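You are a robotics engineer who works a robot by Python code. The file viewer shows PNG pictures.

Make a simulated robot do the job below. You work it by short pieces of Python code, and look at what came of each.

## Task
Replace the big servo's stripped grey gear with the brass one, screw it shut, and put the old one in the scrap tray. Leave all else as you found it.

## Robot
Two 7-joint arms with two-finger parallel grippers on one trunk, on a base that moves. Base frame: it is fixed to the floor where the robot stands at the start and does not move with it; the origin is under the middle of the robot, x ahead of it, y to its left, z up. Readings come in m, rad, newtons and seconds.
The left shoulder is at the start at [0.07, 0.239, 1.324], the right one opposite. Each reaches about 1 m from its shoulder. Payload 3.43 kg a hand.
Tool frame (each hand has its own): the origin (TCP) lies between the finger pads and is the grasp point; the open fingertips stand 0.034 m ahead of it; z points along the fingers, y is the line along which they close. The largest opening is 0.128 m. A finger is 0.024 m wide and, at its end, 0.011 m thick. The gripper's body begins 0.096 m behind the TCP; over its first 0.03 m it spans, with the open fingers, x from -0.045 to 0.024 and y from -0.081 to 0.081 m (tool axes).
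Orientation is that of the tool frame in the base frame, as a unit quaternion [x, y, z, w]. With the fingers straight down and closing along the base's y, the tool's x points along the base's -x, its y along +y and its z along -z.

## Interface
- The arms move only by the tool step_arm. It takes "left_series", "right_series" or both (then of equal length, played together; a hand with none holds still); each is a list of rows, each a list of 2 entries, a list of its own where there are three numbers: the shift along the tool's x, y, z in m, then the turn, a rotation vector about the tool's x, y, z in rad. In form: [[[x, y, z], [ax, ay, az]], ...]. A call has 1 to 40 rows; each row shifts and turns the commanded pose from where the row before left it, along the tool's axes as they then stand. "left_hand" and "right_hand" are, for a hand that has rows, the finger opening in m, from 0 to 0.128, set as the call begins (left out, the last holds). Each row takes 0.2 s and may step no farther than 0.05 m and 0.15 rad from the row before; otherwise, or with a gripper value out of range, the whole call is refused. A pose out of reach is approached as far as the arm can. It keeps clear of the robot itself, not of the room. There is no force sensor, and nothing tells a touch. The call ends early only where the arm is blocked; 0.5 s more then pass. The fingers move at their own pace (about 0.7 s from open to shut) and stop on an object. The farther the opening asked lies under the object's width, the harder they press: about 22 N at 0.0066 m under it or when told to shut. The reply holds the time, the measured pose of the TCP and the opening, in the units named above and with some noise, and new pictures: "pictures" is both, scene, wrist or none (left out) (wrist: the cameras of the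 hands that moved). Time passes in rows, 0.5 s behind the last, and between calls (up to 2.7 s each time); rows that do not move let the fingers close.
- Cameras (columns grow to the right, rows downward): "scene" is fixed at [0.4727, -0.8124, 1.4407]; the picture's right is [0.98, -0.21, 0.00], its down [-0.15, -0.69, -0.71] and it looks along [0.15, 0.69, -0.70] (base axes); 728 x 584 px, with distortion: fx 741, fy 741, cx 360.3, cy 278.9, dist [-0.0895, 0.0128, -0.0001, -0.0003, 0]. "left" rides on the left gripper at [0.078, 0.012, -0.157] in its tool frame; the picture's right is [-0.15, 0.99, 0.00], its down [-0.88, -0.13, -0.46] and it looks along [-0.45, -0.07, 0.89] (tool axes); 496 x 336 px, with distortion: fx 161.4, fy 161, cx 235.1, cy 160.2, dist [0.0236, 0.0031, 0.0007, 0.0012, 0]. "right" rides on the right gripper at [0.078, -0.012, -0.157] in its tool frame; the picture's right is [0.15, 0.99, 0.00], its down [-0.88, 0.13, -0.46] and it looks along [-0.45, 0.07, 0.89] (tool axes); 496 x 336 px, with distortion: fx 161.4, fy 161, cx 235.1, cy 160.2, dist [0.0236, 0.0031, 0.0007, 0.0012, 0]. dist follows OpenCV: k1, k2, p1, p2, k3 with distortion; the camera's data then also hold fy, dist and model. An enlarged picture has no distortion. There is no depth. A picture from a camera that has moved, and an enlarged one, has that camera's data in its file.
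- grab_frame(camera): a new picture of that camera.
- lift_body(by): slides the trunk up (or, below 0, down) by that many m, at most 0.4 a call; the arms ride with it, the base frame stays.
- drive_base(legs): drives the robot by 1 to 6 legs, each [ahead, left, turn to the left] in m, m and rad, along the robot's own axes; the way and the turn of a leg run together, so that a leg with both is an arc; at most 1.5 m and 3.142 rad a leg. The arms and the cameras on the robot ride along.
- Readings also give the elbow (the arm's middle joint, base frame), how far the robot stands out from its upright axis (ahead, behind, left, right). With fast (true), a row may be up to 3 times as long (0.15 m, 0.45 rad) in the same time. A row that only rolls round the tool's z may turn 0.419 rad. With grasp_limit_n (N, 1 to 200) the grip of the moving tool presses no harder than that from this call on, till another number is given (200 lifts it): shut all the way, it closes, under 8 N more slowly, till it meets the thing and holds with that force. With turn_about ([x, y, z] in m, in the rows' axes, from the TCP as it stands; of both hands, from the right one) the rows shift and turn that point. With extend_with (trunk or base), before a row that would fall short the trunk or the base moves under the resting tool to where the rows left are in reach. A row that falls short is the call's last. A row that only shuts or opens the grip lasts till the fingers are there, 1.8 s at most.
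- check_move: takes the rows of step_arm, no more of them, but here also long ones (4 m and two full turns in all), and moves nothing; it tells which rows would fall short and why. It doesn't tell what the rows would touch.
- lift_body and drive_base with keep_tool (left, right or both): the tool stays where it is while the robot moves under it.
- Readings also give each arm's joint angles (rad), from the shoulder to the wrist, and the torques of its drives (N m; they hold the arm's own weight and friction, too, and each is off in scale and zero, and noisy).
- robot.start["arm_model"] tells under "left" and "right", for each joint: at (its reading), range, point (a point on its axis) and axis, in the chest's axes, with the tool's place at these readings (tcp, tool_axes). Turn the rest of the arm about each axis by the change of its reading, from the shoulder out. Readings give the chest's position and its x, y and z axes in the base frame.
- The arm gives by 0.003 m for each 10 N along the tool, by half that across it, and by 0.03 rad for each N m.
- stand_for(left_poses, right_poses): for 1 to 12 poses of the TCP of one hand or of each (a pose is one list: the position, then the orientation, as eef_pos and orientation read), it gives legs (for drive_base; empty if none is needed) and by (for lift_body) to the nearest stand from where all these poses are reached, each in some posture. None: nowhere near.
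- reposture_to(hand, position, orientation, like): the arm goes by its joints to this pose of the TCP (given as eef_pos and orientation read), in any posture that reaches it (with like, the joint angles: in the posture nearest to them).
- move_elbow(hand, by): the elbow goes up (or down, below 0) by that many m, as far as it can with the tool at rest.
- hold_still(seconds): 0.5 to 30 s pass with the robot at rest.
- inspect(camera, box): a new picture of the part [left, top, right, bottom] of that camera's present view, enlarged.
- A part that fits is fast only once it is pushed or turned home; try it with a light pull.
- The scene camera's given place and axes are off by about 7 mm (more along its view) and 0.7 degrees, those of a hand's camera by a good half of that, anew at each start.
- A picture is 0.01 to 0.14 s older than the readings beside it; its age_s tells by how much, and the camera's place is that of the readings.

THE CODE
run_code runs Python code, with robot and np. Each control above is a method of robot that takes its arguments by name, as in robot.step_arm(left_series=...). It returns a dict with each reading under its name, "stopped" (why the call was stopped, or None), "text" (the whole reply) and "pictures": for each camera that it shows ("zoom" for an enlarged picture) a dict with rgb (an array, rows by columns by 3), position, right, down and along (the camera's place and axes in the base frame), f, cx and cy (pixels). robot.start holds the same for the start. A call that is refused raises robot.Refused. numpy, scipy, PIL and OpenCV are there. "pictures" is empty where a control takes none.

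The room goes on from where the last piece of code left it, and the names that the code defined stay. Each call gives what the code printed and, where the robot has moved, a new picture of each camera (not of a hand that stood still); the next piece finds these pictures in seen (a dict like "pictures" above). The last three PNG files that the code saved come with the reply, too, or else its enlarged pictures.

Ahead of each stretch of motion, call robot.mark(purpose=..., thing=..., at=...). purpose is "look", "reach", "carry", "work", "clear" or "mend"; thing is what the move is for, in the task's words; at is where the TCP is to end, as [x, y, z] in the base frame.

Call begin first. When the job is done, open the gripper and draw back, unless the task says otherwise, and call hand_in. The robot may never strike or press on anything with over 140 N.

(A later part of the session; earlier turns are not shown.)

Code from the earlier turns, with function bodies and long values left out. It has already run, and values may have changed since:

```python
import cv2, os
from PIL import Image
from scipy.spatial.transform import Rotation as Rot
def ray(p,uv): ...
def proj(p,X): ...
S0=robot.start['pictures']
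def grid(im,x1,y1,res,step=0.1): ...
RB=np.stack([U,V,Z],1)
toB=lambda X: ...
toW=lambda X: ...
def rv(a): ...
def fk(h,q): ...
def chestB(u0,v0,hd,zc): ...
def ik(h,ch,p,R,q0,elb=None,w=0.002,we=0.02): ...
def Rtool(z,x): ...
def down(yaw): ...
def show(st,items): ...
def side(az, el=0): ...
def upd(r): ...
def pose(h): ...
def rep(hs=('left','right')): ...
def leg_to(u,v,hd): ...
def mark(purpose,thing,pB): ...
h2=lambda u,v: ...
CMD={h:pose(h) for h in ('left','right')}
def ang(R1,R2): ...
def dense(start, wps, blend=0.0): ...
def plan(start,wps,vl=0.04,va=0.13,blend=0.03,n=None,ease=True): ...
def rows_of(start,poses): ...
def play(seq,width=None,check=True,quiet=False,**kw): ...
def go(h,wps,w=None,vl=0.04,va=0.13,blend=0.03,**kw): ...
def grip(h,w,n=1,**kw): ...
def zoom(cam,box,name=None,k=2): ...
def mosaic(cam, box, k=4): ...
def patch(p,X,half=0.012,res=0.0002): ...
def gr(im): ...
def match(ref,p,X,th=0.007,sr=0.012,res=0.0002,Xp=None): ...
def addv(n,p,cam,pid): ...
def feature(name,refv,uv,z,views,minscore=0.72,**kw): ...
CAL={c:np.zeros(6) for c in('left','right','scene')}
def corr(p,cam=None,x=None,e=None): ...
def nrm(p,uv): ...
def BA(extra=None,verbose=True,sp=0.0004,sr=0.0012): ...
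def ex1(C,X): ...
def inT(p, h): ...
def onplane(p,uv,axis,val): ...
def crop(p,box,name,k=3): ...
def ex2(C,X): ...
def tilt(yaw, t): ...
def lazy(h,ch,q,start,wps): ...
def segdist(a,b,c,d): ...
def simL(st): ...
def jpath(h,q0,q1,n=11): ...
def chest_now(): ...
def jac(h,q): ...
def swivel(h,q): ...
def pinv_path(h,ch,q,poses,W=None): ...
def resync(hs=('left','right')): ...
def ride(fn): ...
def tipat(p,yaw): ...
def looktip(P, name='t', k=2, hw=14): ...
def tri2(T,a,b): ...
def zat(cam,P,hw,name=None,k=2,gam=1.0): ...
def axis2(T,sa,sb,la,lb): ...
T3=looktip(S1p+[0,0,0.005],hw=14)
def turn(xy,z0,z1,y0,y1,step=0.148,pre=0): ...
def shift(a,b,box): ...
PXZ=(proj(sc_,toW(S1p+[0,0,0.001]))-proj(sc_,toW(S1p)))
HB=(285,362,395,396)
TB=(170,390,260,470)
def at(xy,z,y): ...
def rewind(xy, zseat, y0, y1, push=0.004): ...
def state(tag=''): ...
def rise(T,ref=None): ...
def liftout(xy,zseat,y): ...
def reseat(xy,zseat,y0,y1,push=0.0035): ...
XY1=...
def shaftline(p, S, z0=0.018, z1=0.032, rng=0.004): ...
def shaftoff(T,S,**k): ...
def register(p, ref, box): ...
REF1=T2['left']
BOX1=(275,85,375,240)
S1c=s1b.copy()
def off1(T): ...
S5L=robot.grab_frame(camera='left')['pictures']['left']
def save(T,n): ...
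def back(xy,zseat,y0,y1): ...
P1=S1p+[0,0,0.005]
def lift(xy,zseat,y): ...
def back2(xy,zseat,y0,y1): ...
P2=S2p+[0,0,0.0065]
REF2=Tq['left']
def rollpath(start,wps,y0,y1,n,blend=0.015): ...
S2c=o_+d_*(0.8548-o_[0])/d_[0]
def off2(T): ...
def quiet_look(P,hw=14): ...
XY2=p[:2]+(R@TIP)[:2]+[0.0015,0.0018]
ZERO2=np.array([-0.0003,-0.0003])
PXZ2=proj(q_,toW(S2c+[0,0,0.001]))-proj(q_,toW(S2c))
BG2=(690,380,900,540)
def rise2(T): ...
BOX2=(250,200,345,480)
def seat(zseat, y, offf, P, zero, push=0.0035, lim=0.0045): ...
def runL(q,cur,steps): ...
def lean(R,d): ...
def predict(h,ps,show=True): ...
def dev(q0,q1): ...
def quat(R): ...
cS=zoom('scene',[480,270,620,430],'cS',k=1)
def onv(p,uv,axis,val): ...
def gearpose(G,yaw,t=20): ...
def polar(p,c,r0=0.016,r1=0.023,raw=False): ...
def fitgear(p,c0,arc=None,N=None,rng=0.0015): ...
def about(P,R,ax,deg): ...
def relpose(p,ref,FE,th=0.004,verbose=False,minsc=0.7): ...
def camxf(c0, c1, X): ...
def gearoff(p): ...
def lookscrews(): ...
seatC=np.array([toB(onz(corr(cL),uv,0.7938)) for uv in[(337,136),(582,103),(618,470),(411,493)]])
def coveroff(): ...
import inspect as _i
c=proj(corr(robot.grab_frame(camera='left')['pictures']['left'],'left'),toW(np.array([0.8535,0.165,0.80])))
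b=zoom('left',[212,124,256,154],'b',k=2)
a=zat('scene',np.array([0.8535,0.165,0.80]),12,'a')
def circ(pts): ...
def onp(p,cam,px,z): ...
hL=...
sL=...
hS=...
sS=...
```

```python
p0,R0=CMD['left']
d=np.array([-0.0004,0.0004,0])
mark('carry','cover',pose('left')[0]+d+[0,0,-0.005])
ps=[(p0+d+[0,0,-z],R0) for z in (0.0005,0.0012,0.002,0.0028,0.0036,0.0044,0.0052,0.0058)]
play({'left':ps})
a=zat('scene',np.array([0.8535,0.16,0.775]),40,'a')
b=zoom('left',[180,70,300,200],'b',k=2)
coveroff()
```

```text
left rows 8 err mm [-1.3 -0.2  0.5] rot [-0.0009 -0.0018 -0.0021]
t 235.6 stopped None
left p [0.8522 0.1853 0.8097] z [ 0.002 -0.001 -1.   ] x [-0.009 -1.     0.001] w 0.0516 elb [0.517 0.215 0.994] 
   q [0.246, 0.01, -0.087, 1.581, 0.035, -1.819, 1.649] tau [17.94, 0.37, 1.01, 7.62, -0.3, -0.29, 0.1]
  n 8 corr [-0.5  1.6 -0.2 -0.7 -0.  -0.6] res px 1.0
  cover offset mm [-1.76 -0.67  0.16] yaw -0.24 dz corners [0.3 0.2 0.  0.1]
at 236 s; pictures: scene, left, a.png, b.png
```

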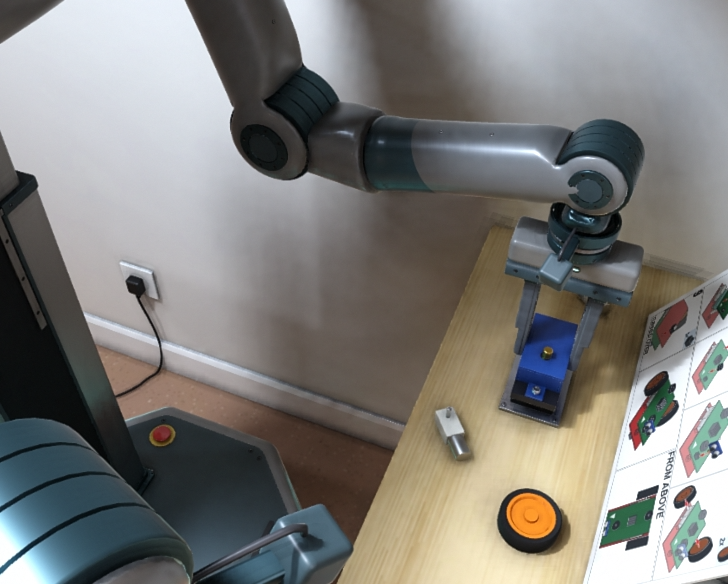

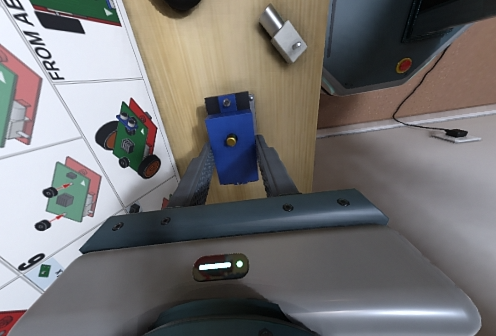

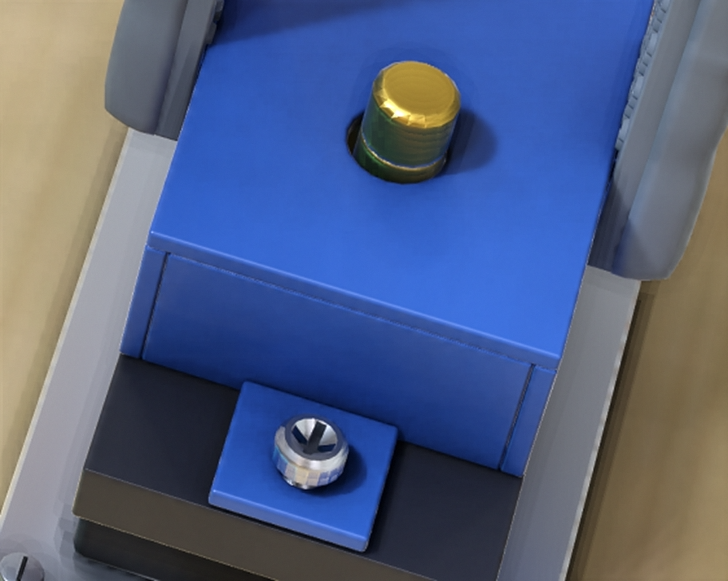

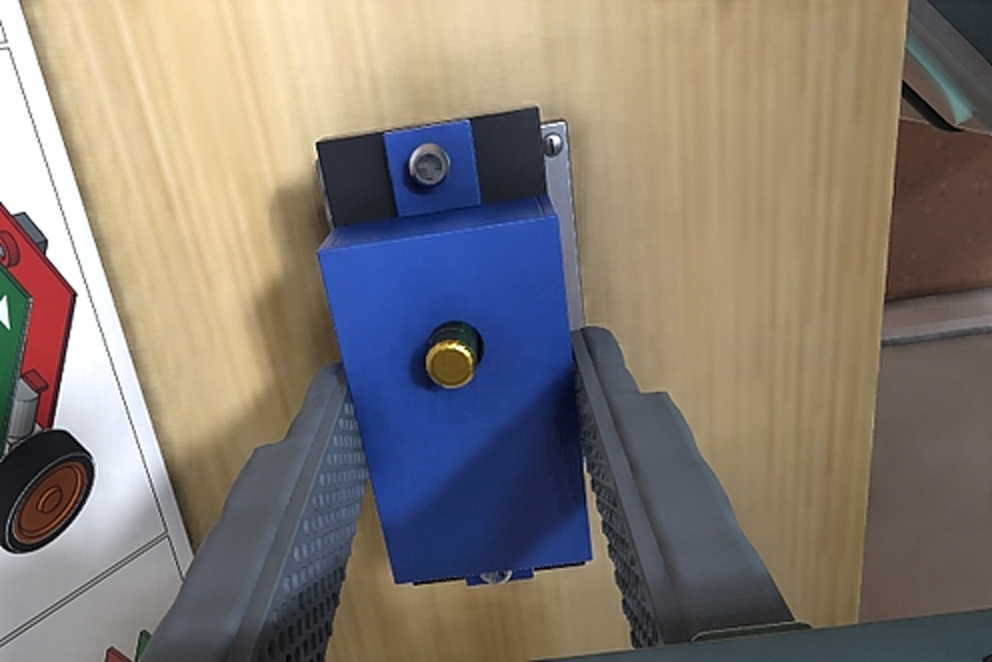

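```python
T=quiet_look(P1)
ref=T3['scene'];now=T['scene']
print(ref['f'],now['f'],ref['cx'],now['cx'],ref['cy'],now['cy'],HB,TB,PXZ)
Image.fromarray(np.hstack([ref['rgb'],now['rgb']])).save('a.png')
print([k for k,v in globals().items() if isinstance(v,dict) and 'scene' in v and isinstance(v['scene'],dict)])
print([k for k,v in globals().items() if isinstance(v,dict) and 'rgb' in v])
rise(T)
```

```text
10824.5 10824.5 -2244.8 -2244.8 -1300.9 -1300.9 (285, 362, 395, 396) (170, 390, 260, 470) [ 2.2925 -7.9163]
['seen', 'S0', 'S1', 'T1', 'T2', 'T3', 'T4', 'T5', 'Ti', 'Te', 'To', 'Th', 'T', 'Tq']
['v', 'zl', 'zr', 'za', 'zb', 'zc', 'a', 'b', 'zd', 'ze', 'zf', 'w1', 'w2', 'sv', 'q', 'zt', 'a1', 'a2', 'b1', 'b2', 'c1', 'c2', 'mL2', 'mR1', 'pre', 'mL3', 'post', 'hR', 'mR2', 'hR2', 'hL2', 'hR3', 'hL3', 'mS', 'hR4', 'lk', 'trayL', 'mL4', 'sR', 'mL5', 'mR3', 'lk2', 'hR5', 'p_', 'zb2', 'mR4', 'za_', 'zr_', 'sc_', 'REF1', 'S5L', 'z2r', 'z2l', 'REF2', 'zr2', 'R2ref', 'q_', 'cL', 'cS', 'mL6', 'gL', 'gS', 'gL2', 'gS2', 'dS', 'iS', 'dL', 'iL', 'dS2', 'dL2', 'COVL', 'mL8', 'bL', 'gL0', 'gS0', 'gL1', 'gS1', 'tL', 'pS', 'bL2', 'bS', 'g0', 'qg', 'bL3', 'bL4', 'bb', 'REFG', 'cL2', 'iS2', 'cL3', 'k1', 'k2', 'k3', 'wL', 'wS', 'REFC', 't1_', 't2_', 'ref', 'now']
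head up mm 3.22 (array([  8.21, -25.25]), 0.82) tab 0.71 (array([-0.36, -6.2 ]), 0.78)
at 236 s; pictures: a.png
```

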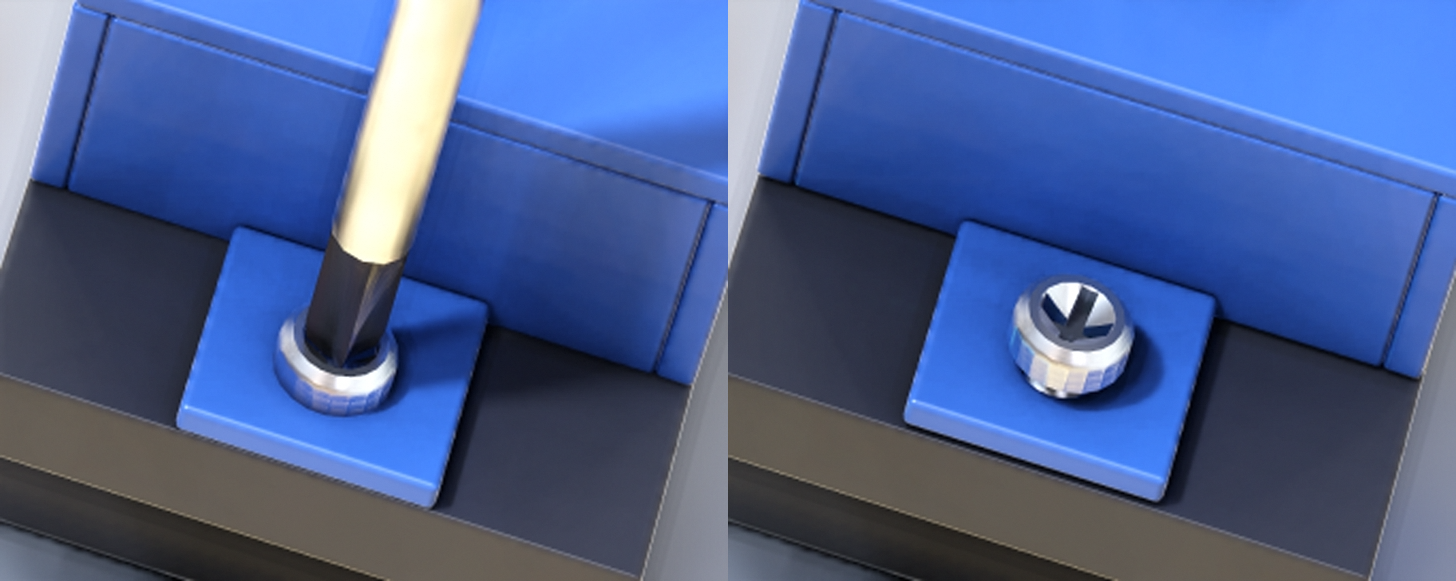

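```python
for k,v in list(globals().items()):
    if isinstance(v,dict) and 'rgb' in v and v.get('cam')=='scene':
        c=proj(corr(v,'scene'),toW(np.array([0.8535,0.167,0.80])));H,W=v['rgb'].shape[:2]
        if 0<c[0]<W and 0<c[1]<H: print(k,v['st']['time'],round(v['f']),c.round())
```

```text
a 235.6 6585 [407. 124.]
mS 16.1 2846 [577. 603.]
za_ 29.1 10824 [468.  42.]
cS 186.1 2651 [350. 301.]
gS 200.1 4722 [343. 312.]
gS2 189.7 2923 [369. 253.]
iS 192.5 4990 [359. 263.]
gS0 200.7 4722 [343. 312.]
gS1 202.3 4722 [343. 312.]
pS 205.3 7066 [382. 228.]
iS2 224.5 4990 [359. 263.]
wS 233.6 3538 [371. 258.]
at 236 s; pictures: none, as the robot has not moved
```

```python
def rebox(ref):
    p=S0['scene'];H,W=ref['rgb'].shape[:2]
    return None
def warp_to(p,ref):
    s=ref['f']/p['f'];M=np.array([[s,0,ref['cx']-s*p['cx']],[0,s,ref['cy']-s*p['cy']]]);H,W=ref['rgb'].shape[:2]
    return cv2.warpAffine(p['rgb'],M,(W,H),flags=cv2.INTER_CUBIC)
n1=zat('scene',np.array([0.8535,0.187,0.785]),50)
im0=warp_to(cS,n1);im1=n1['rgb']
Image.fromarray(np.hstack([im0,im1])).save('a.png')
g0_=cv2.cvtColor(im0,cv2.COLOR_RGB2GRAY);g1_=cv2.cvtColor(im1,cv2.COLOR_RGB2GRAY)
Image.fromarray(cv2.resize(np.dstack([g0_,g1_,g1_]),None,fx=1.6,fy=1.6,interpolation=cv2.INTER_CUBIC)).save('b.png')
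```

```text
at 236 s; pictures: a.png, b.png
```

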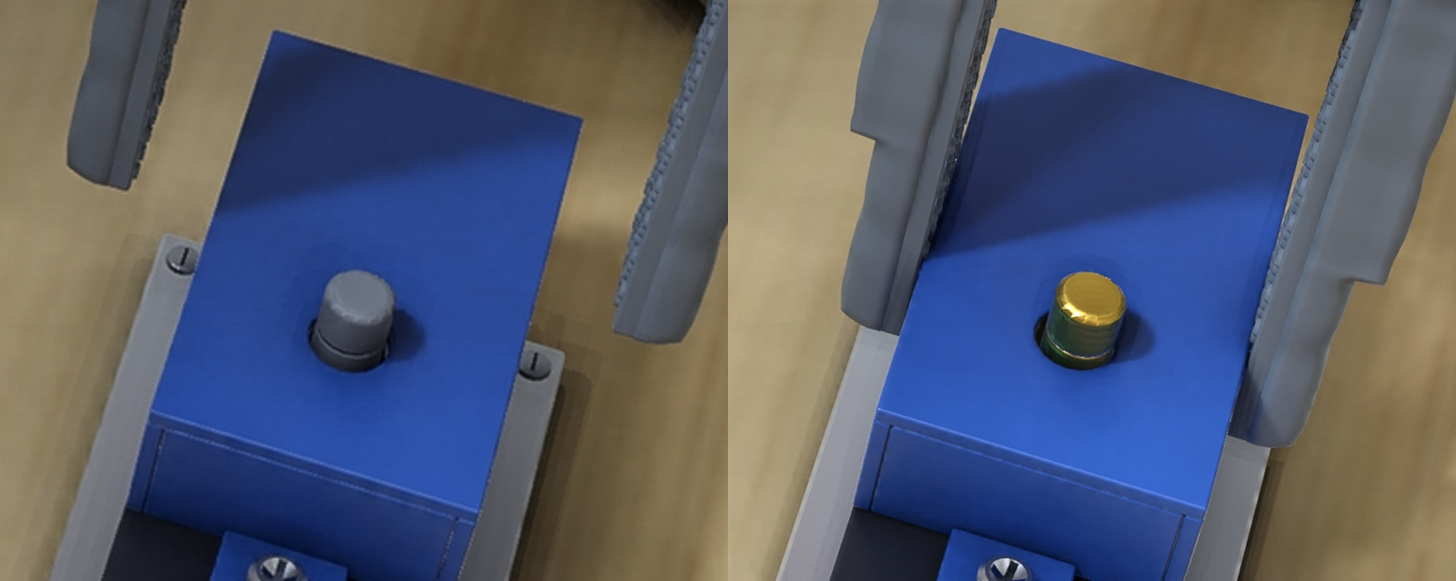

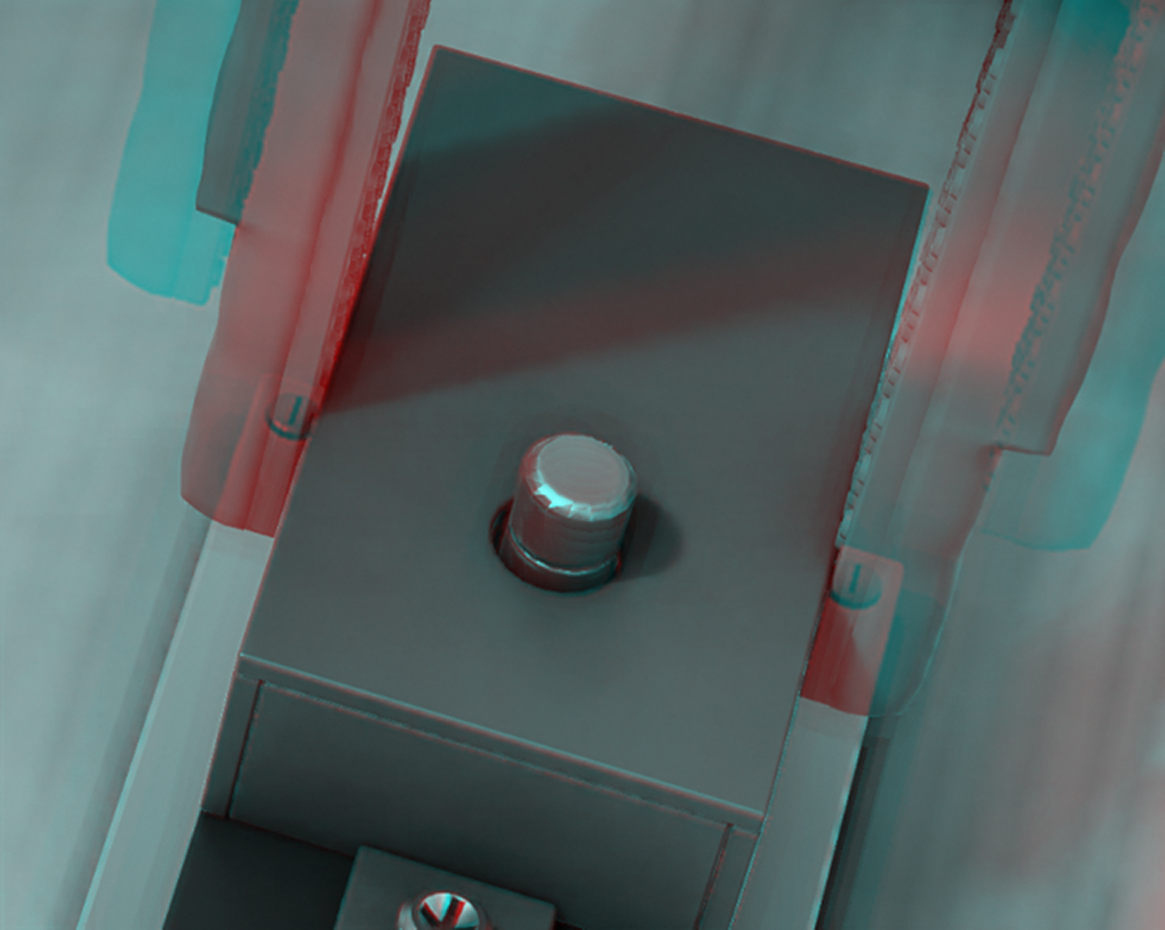

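```python
for nm in ('REF1','REF2','R2ref'):
    st=globals()[nm]['st'];print(nm,st['time'],[k for k in st.keys()][:40] if nm=='REF1' else '',toB(np.array(st['left_eef_pos'])).round(4),st['left_joint angles'])
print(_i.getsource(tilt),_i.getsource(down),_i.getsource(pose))
p0,R0=CMD['left']
PL=np.array([0.735,0.202,0.931]);RL=tilt(0,60)
for wps in ([(p0+[0,0,0.035],R0),(np.array([0.79,0.19,0.885]),Rot.from_matrix(np.array([R0,RL])).mean().as_matrix()),(PL,RL)],
            [(p0+[0,0,0.035],R0),(PL,RL)],
            [(p0+[0,0,0.035],R0),(np.array([0.80,0.19,0.87]),tilt(60,25)),(PL,RL)]):
    ps=plan(CMD['left'],wps);print(len(ps));predict('left',ps)
```

```text
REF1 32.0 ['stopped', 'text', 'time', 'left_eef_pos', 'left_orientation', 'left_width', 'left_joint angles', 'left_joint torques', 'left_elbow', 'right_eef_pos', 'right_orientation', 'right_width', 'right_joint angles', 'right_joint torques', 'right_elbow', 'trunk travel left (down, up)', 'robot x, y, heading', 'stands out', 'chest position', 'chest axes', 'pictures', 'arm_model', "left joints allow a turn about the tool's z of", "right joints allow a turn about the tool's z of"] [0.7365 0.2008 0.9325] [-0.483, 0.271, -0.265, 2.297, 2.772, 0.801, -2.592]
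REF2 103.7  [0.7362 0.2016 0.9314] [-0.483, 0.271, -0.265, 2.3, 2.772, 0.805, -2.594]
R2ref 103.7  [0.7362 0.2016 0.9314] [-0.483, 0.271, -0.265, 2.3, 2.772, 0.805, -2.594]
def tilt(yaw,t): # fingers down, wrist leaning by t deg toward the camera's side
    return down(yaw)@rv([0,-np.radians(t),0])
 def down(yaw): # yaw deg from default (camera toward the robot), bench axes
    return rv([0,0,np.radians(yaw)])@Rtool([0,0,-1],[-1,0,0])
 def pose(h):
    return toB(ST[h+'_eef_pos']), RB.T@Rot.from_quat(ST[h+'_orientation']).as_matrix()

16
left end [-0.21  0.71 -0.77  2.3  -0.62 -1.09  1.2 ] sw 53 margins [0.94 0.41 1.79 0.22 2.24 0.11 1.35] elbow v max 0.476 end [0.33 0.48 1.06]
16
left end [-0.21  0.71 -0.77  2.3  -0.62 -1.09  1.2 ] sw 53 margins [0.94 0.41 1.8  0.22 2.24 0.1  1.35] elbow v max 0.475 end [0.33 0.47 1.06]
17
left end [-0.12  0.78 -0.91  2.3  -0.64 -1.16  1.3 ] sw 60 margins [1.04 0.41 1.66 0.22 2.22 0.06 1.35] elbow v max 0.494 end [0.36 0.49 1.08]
at 236 s; pictures: none, as the robot has not moved
```

```python
p0,R0=CMD['left']
for PL,ln in (((0.72,0.263,0.885),55),((0.72,0.263,0.885),62),((0.725,0.26,0.87),60),((0.73,0.25,0.87),65)):
    PL=np.array(PL);RL=rv([0,-np.radians(ln),0])@R0
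    wps=[(p0+[0,0,0.04],R0),(PL,RL)]
    ps=plan(CMD['left'],wps,blend=0.015);print(len(ps),RL[:,2].round(2),'cam',(PL+RL@[0.078,0.012,-0.157]).round(3));predict('left',ps)
    tips=np.array([[p+R@[0,s*0.044,0.034] for s in(-1,1)] for p,R in ps]);print(tips[:7].round(3).reshape(7,6))
```

```text
10 [ 0.82  0.   -0.57] cam [0.584 0.185 0.965]
left end [-0.55  0.13  0.05  2.21  0.1  -0.7   1.61] sw 21 margins [0.61 0.41 2.48 0.3  2.76 0.11 1.35] elbow v max 0.269 end [0.19 0.27 1.02]
[[0.897 0.185 0.794 0.81  0.186 0.794]
 [0.891 0.19  0.82  0.803 0.191 0.815]
 [0.878 0.2   0.83  0.791 0.2   0.815]
 [0.864 0.209 0.841 0.78  0.21  0.815]
 [0.849 0.219 0.852 0.769 0.22  0.816]
 [0.834 0.229 0.863 0.758 0.229 0.818]
 [0.817 0.238 0.874 0.748 0.239 0.82 ]]
11 [ 0.88  0.   -0.47] cam [0.575 0.185 0.948]
left end [-0.58  0.13  0.04  2.15  0.08 -0.49  1.62] sw 23 margins [0.57 0.41 2.48 0.32 2.78 0.11 1.35] elbow v max 0.268 end [0.18 0.27 1.03]
[[0.897 0.185 0.794 0.81  0.186 0.794]
 [0.892 0.19  0.82  0.804 0.19  0.815]
 [0.881 0.198 0.83  0.794 0.199 0.814]
 [0.868 0.207 0.84  0.784 0.207 0.814]
 [0.856 0.215 0.85  0.775 0.216 0.814]
 [0.842 0.224 0.861 0.767 0.225 0.815]
 [0.827 0.233 0.871 0.758 0.233 0.817]]
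10 [ 0.87  0.   -0.5 ] cam [0.583 0.182 0.938]
left end [-0.56  0.12  0.03  2.12  0.07 -0.52  1.63] sw 21 margins [0.6  0.41 2.48 0.35 2.79 0.12 1.35] elbow v max 0.266 end [0.18 0.27 1.02]
[[0.897 0.185 0.795 0.81  0.186 0.795]
 [0.891 0.191 0.82  0.803 0.191 0.813]
 [0.878 0.2   0.829 0.792 0.2   0.811]
 [0.865 0.209 0.838 0.782 0.21  0.809]
 [0.851 0.218 0.848 0.772 0.219 0.808]
 [0.836 0.227 0.857 0.763 0.228 0.808]
 [0.82  0.237 0.867 0.754 0.237 0.809]]
11 [ 0.91  0.   -0.42] cam [0.582 0.172 0.925]
left end [-0.56  0.11  0.02  2.07  0.02 -0.38  1.65] sw 18 margins [0.59 0.41 2.48 0.37 2.83 0.12 1.35] elbow v max 0.257 end [0.18 0.26 1.02]
[[0.897 0.185 0.794 0.81  0.186 0.794]
 [0.892 0.189 0.82  0.804 0.19  0.814]
 [0.882 0.196 0.828 0.796 0.197 0.811]
 [0.871 0.203 0.837 0.788 0.204 0.809]
 [0.859 0.21  0.846 0.78  0.211 0.808]
 [0.847 0.218 0.855 0.773 0.218 0.807]
 [0.833 0.225 0.864 0.766 0.225 0.808]]
at 236 s; pictures: none, as the robot has not moved
```

```python
p0,R0=CMD['left']
PL=np.array([0.722,0.263,0.885]);RL=rv([0,-np.radians(58),0])@R0
mark('clear','cover',PL)
grip('left',0.066,quiet=True)
ps=plan(CMD['left'],[(p0+[0,0,0.045],R0),(PL,RL)],blend=0.015,vl=0.035)
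predict('left',ps)
play({'left':ps})
a=zat('left',np.array([0.854,0.186,0.775]),40,'a')
b=zat('scene',np.array([0.8535,0.187,0.775]),55,'b')
```

```text
left end [-0.56  0.13  0.05  2.18  0.09 -0.62  1.62] sw 22 margins [0.6  0.41 2.48 0.31 2.77 0.09 1.35] elbow v max 0.269 end [0.18 0.27 1.02]
left rows 10 err mm [-1.3 -0.4  0.6] rot [ 0.0017 -0.0009 -0.0032]
t 238.7 stopped None
left p [0.7207 0.2626 0.8856] z [ 0.848 -0.002 -0.529] x [-0.007 -1.    -0.008] w 0.0664 elb [0.18  0.272 1.024] 
   q [-0.564, 0.138, 0.045, 2.182, 0.093, -0.606, 1.621] tau [-0.93, 2.95, 2.44, 9.18, 0.0, 1.0, 0.04]
at 239 s; pictures: scene, left, a.png, b.png
```

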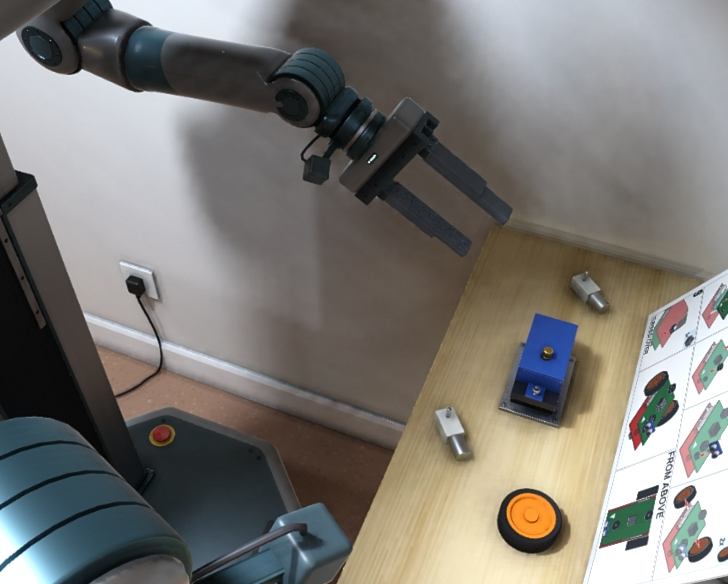

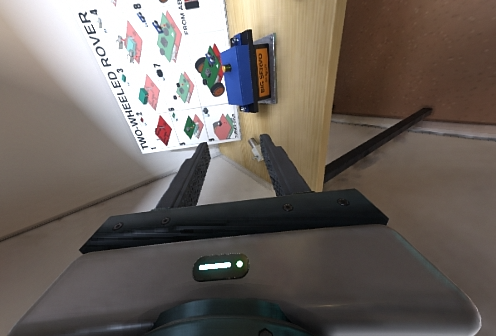

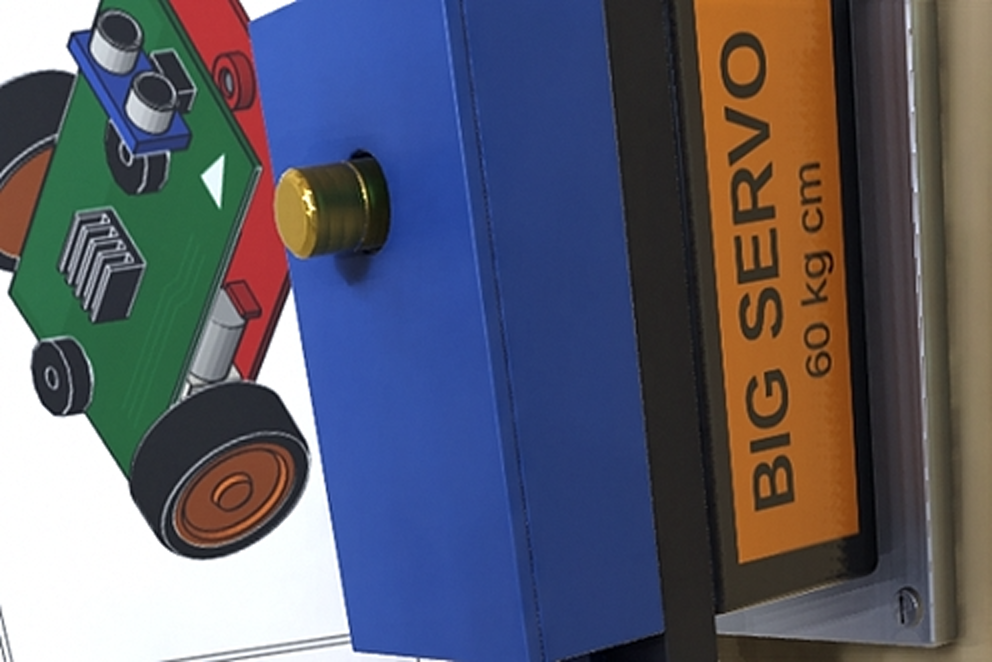

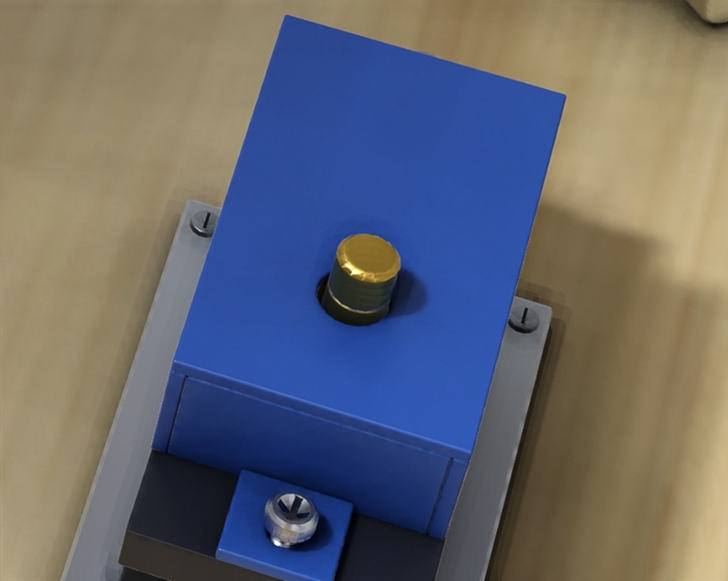

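```python
S5L_old=S5L
S5L=robot.grab_frame(camera='left')['pictures']['left']
print(P1,P2)
U1=quiet_look(P1);U2=quiet_look(P2)
rot=lambda im:np.ascontiguousarray(np.rot90(im,-1))
Image.fromarray(np.hstack([rot(U2['left']['rgb']),rot(U1['left']['rgb'])])).save('a.png')
Image.fromarray(np.hstack([T['scene']['rgb'],U1['scene']['rgb']])).save('b.png')
rise(U1)
```

```text
[0.8537 0.1312 0.7824] [0.8546 0.2422 0.7819]
head up mm 3.31 (array([  8.68, -25.91]), 0.81) tab -0.19 (array([-3.76,  0.55]), 0.97)
at 239 s; pictures: a.png, b.png
```

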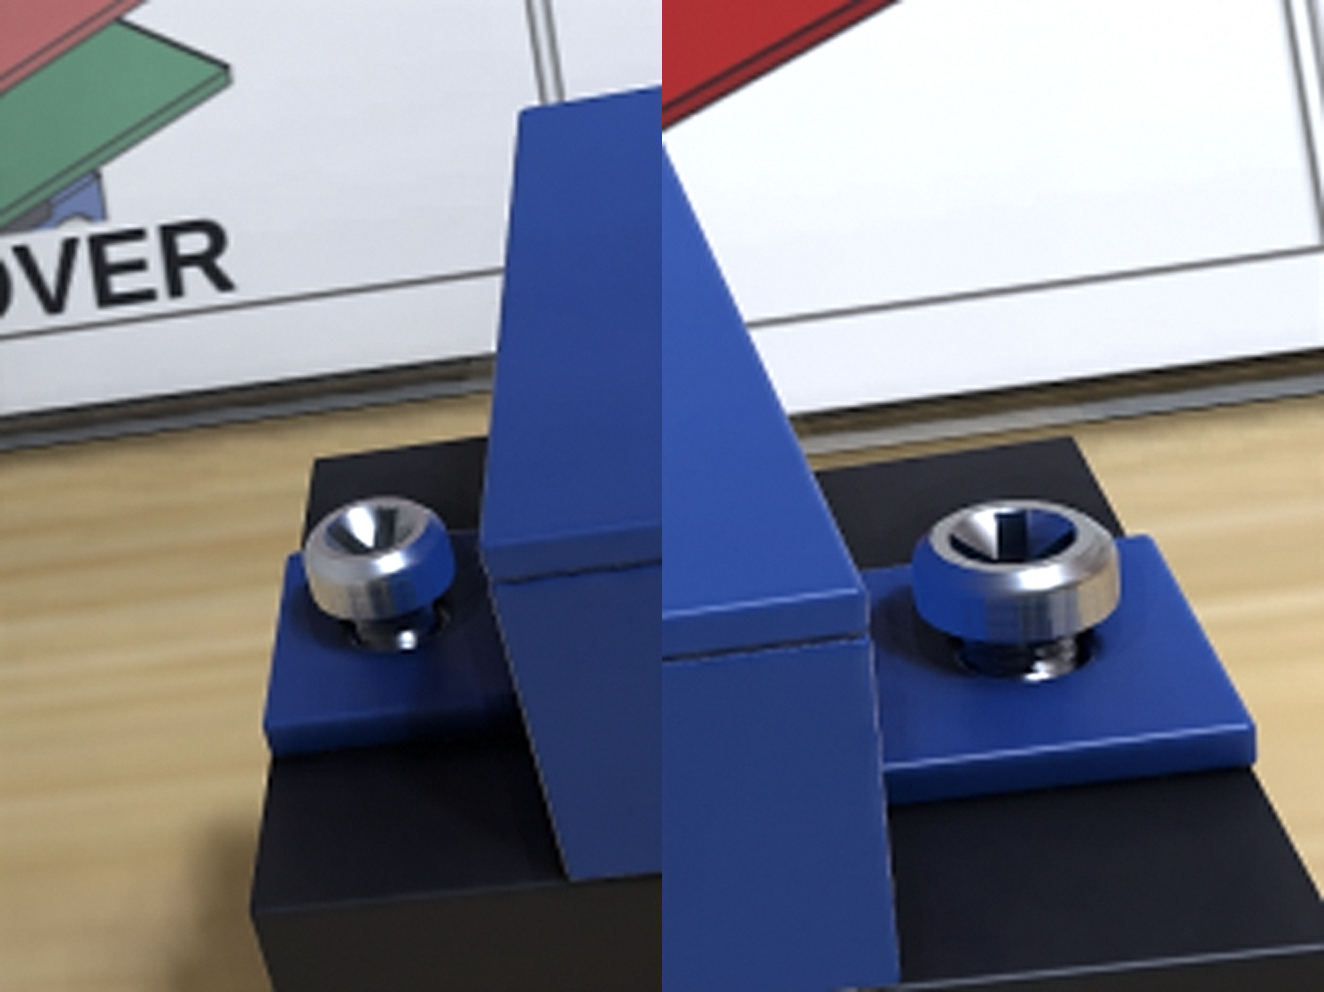

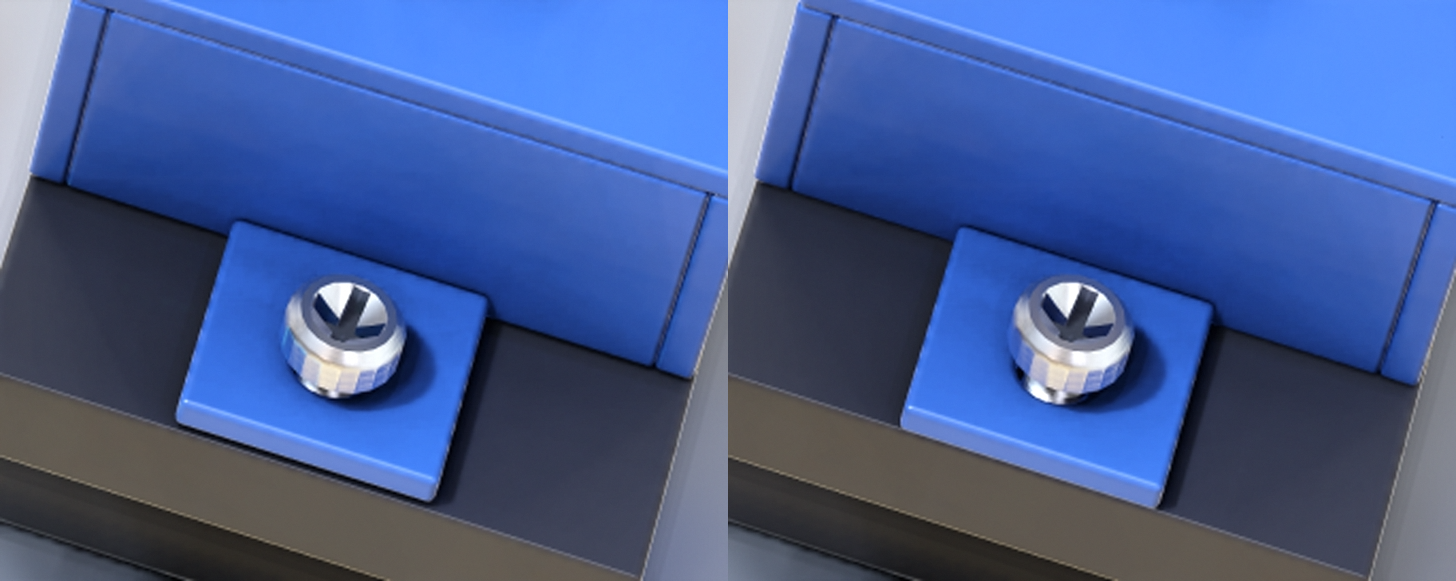

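```python
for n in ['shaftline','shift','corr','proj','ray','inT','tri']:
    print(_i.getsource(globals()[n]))
print(zero1,ZERO2,BOX1,BOX2,BG2,PXZ2,S1c,S2c,XY1,XY2)
Image.fromarray(U1['left']['rgb']).save('a.png');Image.fromarray(U2['left']['rgb']).save('b.png')
```

```text
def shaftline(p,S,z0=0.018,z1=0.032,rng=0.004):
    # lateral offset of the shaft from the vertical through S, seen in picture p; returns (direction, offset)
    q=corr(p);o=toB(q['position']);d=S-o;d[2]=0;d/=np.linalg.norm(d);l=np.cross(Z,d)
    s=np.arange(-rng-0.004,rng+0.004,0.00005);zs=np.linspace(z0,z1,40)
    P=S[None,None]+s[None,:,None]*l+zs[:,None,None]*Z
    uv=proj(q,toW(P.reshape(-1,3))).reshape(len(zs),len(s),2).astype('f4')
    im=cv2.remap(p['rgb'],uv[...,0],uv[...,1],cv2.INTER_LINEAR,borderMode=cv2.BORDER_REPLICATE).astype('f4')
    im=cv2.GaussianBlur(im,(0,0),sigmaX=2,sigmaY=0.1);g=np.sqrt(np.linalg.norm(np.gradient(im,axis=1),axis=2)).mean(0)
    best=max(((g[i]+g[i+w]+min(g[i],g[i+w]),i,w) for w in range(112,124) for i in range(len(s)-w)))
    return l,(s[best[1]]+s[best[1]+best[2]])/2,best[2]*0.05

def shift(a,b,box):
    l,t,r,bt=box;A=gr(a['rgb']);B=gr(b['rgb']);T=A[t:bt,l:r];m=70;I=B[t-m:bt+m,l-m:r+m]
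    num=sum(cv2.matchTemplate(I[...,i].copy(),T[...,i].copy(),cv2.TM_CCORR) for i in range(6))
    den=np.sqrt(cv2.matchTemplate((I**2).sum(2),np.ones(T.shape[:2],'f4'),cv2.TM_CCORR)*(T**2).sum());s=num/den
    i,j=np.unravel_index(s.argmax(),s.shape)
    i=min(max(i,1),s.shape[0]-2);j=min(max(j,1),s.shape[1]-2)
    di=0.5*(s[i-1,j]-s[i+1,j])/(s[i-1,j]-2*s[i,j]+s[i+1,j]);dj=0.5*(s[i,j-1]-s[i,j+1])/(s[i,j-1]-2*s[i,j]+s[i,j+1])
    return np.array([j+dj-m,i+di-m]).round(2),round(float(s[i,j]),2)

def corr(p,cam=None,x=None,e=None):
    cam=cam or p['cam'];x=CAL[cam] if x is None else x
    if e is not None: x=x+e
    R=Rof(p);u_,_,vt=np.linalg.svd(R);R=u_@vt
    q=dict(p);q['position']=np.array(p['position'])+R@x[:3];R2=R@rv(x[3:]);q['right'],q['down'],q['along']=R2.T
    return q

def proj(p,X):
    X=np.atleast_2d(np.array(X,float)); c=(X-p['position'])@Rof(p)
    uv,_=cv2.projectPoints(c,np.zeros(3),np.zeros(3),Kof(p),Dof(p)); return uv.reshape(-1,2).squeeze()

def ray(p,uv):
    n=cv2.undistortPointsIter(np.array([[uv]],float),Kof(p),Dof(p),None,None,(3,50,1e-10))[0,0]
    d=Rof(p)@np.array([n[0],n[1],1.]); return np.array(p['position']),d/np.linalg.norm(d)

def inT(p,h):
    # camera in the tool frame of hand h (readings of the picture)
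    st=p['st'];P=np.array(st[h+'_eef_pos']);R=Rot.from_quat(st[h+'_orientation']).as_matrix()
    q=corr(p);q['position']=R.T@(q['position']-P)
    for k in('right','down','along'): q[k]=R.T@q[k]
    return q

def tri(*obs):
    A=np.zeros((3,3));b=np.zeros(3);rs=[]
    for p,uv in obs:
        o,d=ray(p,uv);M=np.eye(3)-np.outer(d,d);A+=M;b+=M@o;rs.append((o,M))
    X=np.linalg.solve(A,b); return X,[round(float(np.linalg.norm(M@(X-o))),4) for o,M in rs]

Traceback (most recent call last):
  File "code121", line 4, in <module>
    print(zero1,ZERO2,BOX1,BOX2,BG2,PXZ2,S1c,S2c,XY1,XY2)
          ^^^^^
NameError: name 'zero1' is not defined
at 239 s; pictures: none, as the robot has not moved
```

```python
print(ZERO2,BOX1,BOX2,BG2,PXZ2,S1c,S2c,XY1,XY2)
def ring(p,C,r,col=(255,0,0),im=None):
    im=p['rgb'].copy() if im is None else im
    t=np.linspace(0,2*np.pi,48);uv=proj(corr(p),toW(C+np.c_[r*np.cos(t),r*np.sin(t),0*t]))
    for x,y in uv: cv2.circle(im,(int(round(x)),int(round(y))),1,col,-1)
    return im
ims=[]
for U,S in((U1,S1c),(U2,S2c)):
    ims.append(ring(U['left'],S+[0,0,0.0032],0.0035))
Image.fromarray(ims[0]).save('a.png');Image.fromarray(ims[1]).save('b.png')
Image.fromarray(ring(U1['scene'],S1c+[0,0,0.0032],0.0035)).save('c.png')
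```

```text
[-0.0003 -0.0003] (275, 85, 375, 240) (250, 200, 345, 480) (690, 380, 900, 540) [ 2.1173 15.5589] [0.8539 0.1312 0.7771] [0.8548 0.2409 0.7762] [0.8538 0.1312] [0.8546 0.2404]
at 239 s; pictures: a.png, b.png, c.png
```

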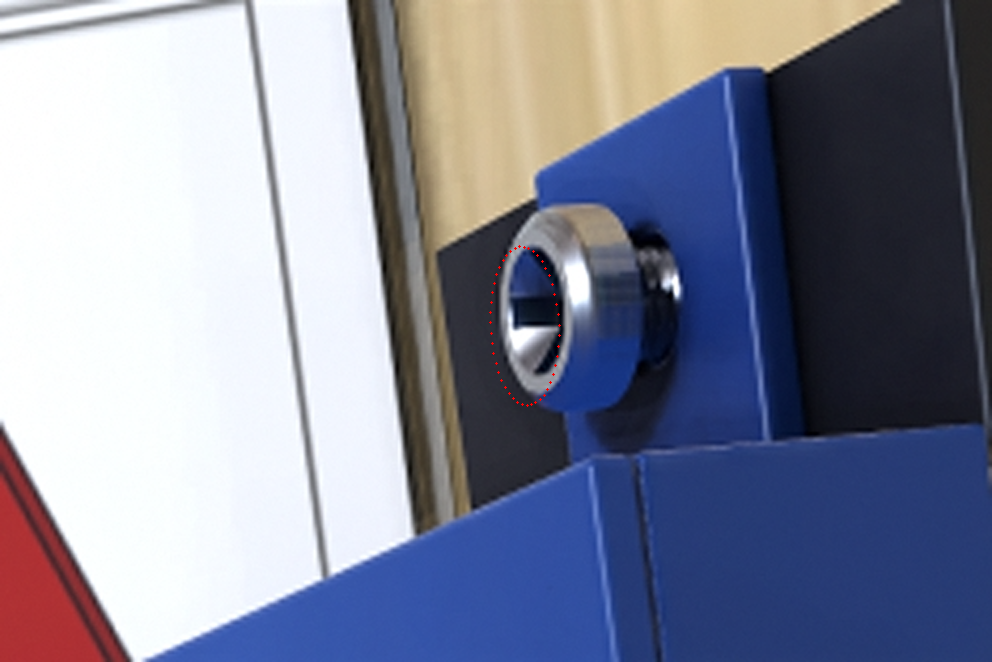

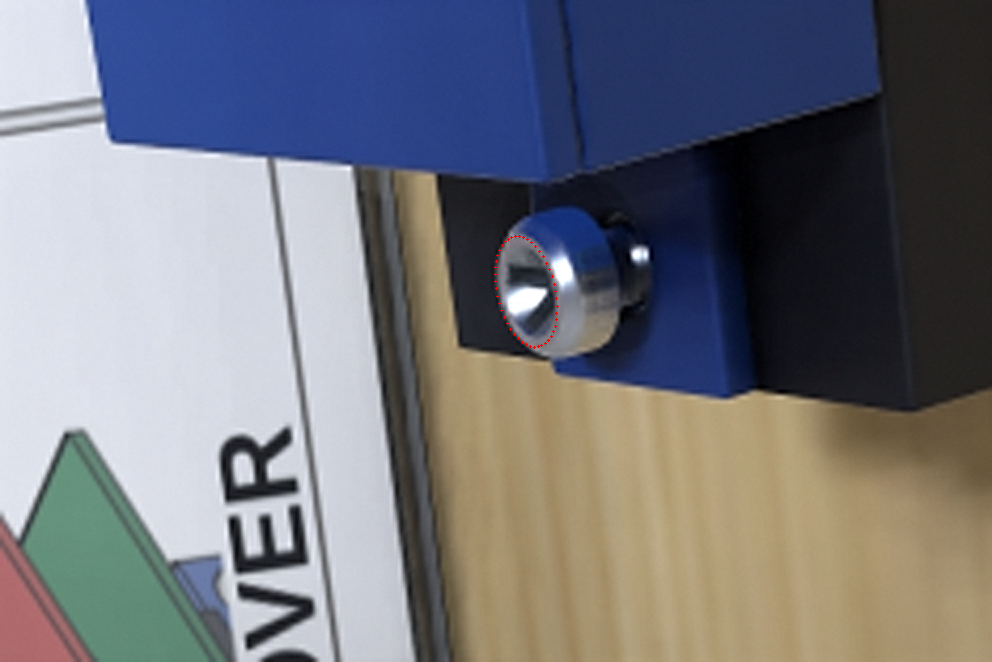

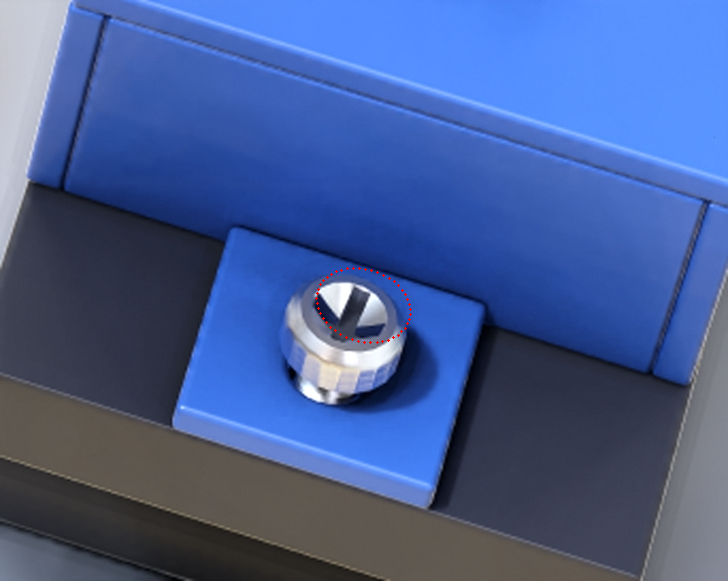

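```python
print(CAL)
for nm in ('T3','T4','T5','Ti','Te','To','Th','Tq'):
    TT=globals()[nm];st=TT['scene']['st'];pr=toB(np.array(st['right_eef_pos']));S=S1c if pr[1]<0.19 else S2c
    try: r=shaftline(TT['scene'],S,z0=0.02,z1=0.027)
    except Exception as e: r=e
    print(nm,st['time'],pr.round(4),r)
Image.fromarray(ring(T3['scene'],S1c,0.0035)).save('c.png')
```

```text
{'left': array([ 0.0008,  0.0004, -0.0049,  0.0003, -0.0006,  0.0004]), 'right': array([0.0013, 0.0037, 0.0008, 0.0013, 0.0014, 0.0095]), 'scene': array([ 0.0029, -0.0025, -0.0051, -0.0018,  0.0093,  0.0033])}
T3 33.2 [0.8536 0.1308 0.9471] (array([-1.   ,  0.004,  0.   ]), np.float64(0.0006749999999999473), 5.75)
T4 37.4 [0.8538 0.131  0.9467] (array([-1.   ,  0.004,  0.   ]), np.float64(0.0005499999999999481), 5.6000000000000005)
T5 42.7 [0.8528 0.1317 0.948 ] (array([-1.   ,  0.004,  0.   ]), np.float64(0.0007499999999999469), 5.7)
Ti 109.7 [0.8544 0.2402 0.9482] (array([-1.    ,  0.0048,  0.    ]), np.float64(0.0009249999999999458), 6.15)
Te 172.2 [0.8545 0.2415 0.9511] (array([-1.    ,  0.0048,  0.    ]), np.float64(0.001074999999999945), 6.15)
To 103.7 [0.8512 0.1273 0.9569] (array([-1.   ,  0.004,  0.   ]), np.float64(0.0026499999999999354), 6.1000000000000005)
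Th 168.2 [0.8545 0.2372 0.9544] (array([-1.    ,  0.0048,  0.    ]), np.float64(0.0008749999999999461), 6.15)
Tq 103.7 [0.8512 0.1273 0.9569] (array([-1.   ,  0.004,  0.   ]), np.float64(-0.0031500000000000295), 6.0)
at 239 s; pictures: c.png
```

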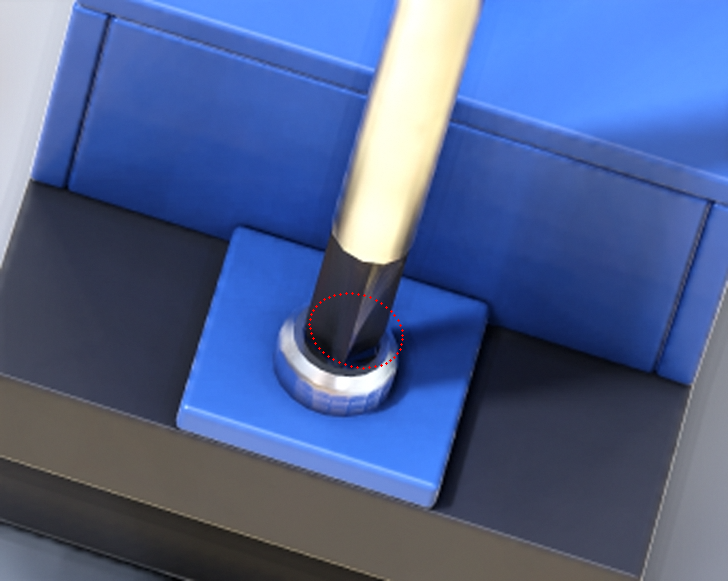

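```python
def onu(p,px,u):
    o,d=ray(corr(p),px);o=toB(o);d=RB.T@d;return o+d*(u-o[0])/d[0]
H1=onu(U1['left'],(535,311),0.8533);H2=onu(U2['left'],(528,292),0.85385);print(H1,H2)
Image.fromarray(np.hstack([ring(U1['left'],H1,0.0035)[150:480,400:760],ring(U2['left'],H2,0.0035)[130:460,400:760]])).resize((1440,660),Image.BICUBIC).save('a.png')
Image.fromarray(ring(U1['scene'],H1,0.0035)).save('c.png')
REF1o,REF2o,BOX1o,BOX2o=REF1,REF2,BOX1,BOX2
REF1=U1['left'];REF2=U2['left'];BOX1=(790,72,920,400);BOX2=(770,250,920,450)
```

```text
[0.8533 0.1306 0.7798] [0.8538 0.2407 0.7798]
at 239 s; pictures: a.png, c.png
```

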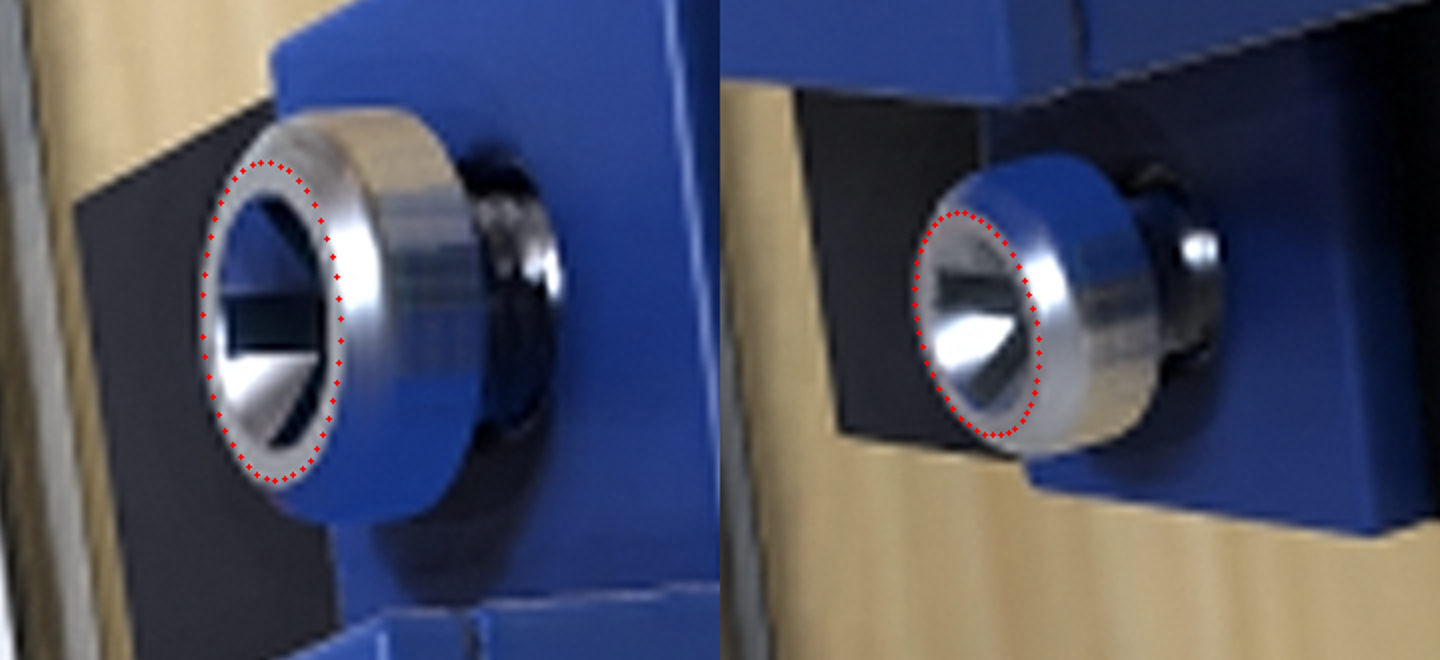

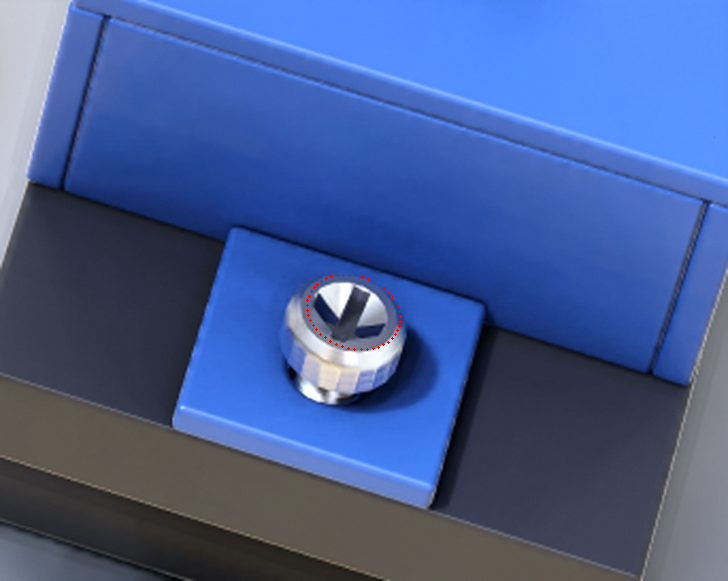

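```python
S1c=np.array([0.85315,0.1306,0.7766]);S2c=np.array([0.85385,0.2407,0.7766])
def topview(p,C,hw=0.006,n=480):
    s=np.linspace(-hw,hw,n);Uu,Vv=np.meshgrid(s,-s)
    P=C+np.stack([Uu,Vv,0*Uu],-1);uv=proj(corr(p),toW(P.reshape(-1,3))).reshape(n,n,2).astype('f4')
    im=cv2.remap(p['rgb'],uv[...,0],uv[...,1],cv2.INTER_CUBIC)
    for a_ in range(0,360,15):
        t=np.radians(a_);r0=0.0036/hw*n/2;r1=r0+(25 if a_%90==0 else 10)
        cv2.line(im,(int(n/2+r0*np.cos(t)),int(n/2-r0*np.sin(t))),(int(n/2+r1*np.cos(t)),int(n/2-r1*np.sin(t))),(255,0,0),1)
    return im
Image.fromarray(np.hstack([topview(U1['scene'],H1-[0.00015,0,0]),topview(U1['left'],H1),topview(U2['left'],H2)])).save('a.png')
```

```text
at 239 s; pictures: a.png
```

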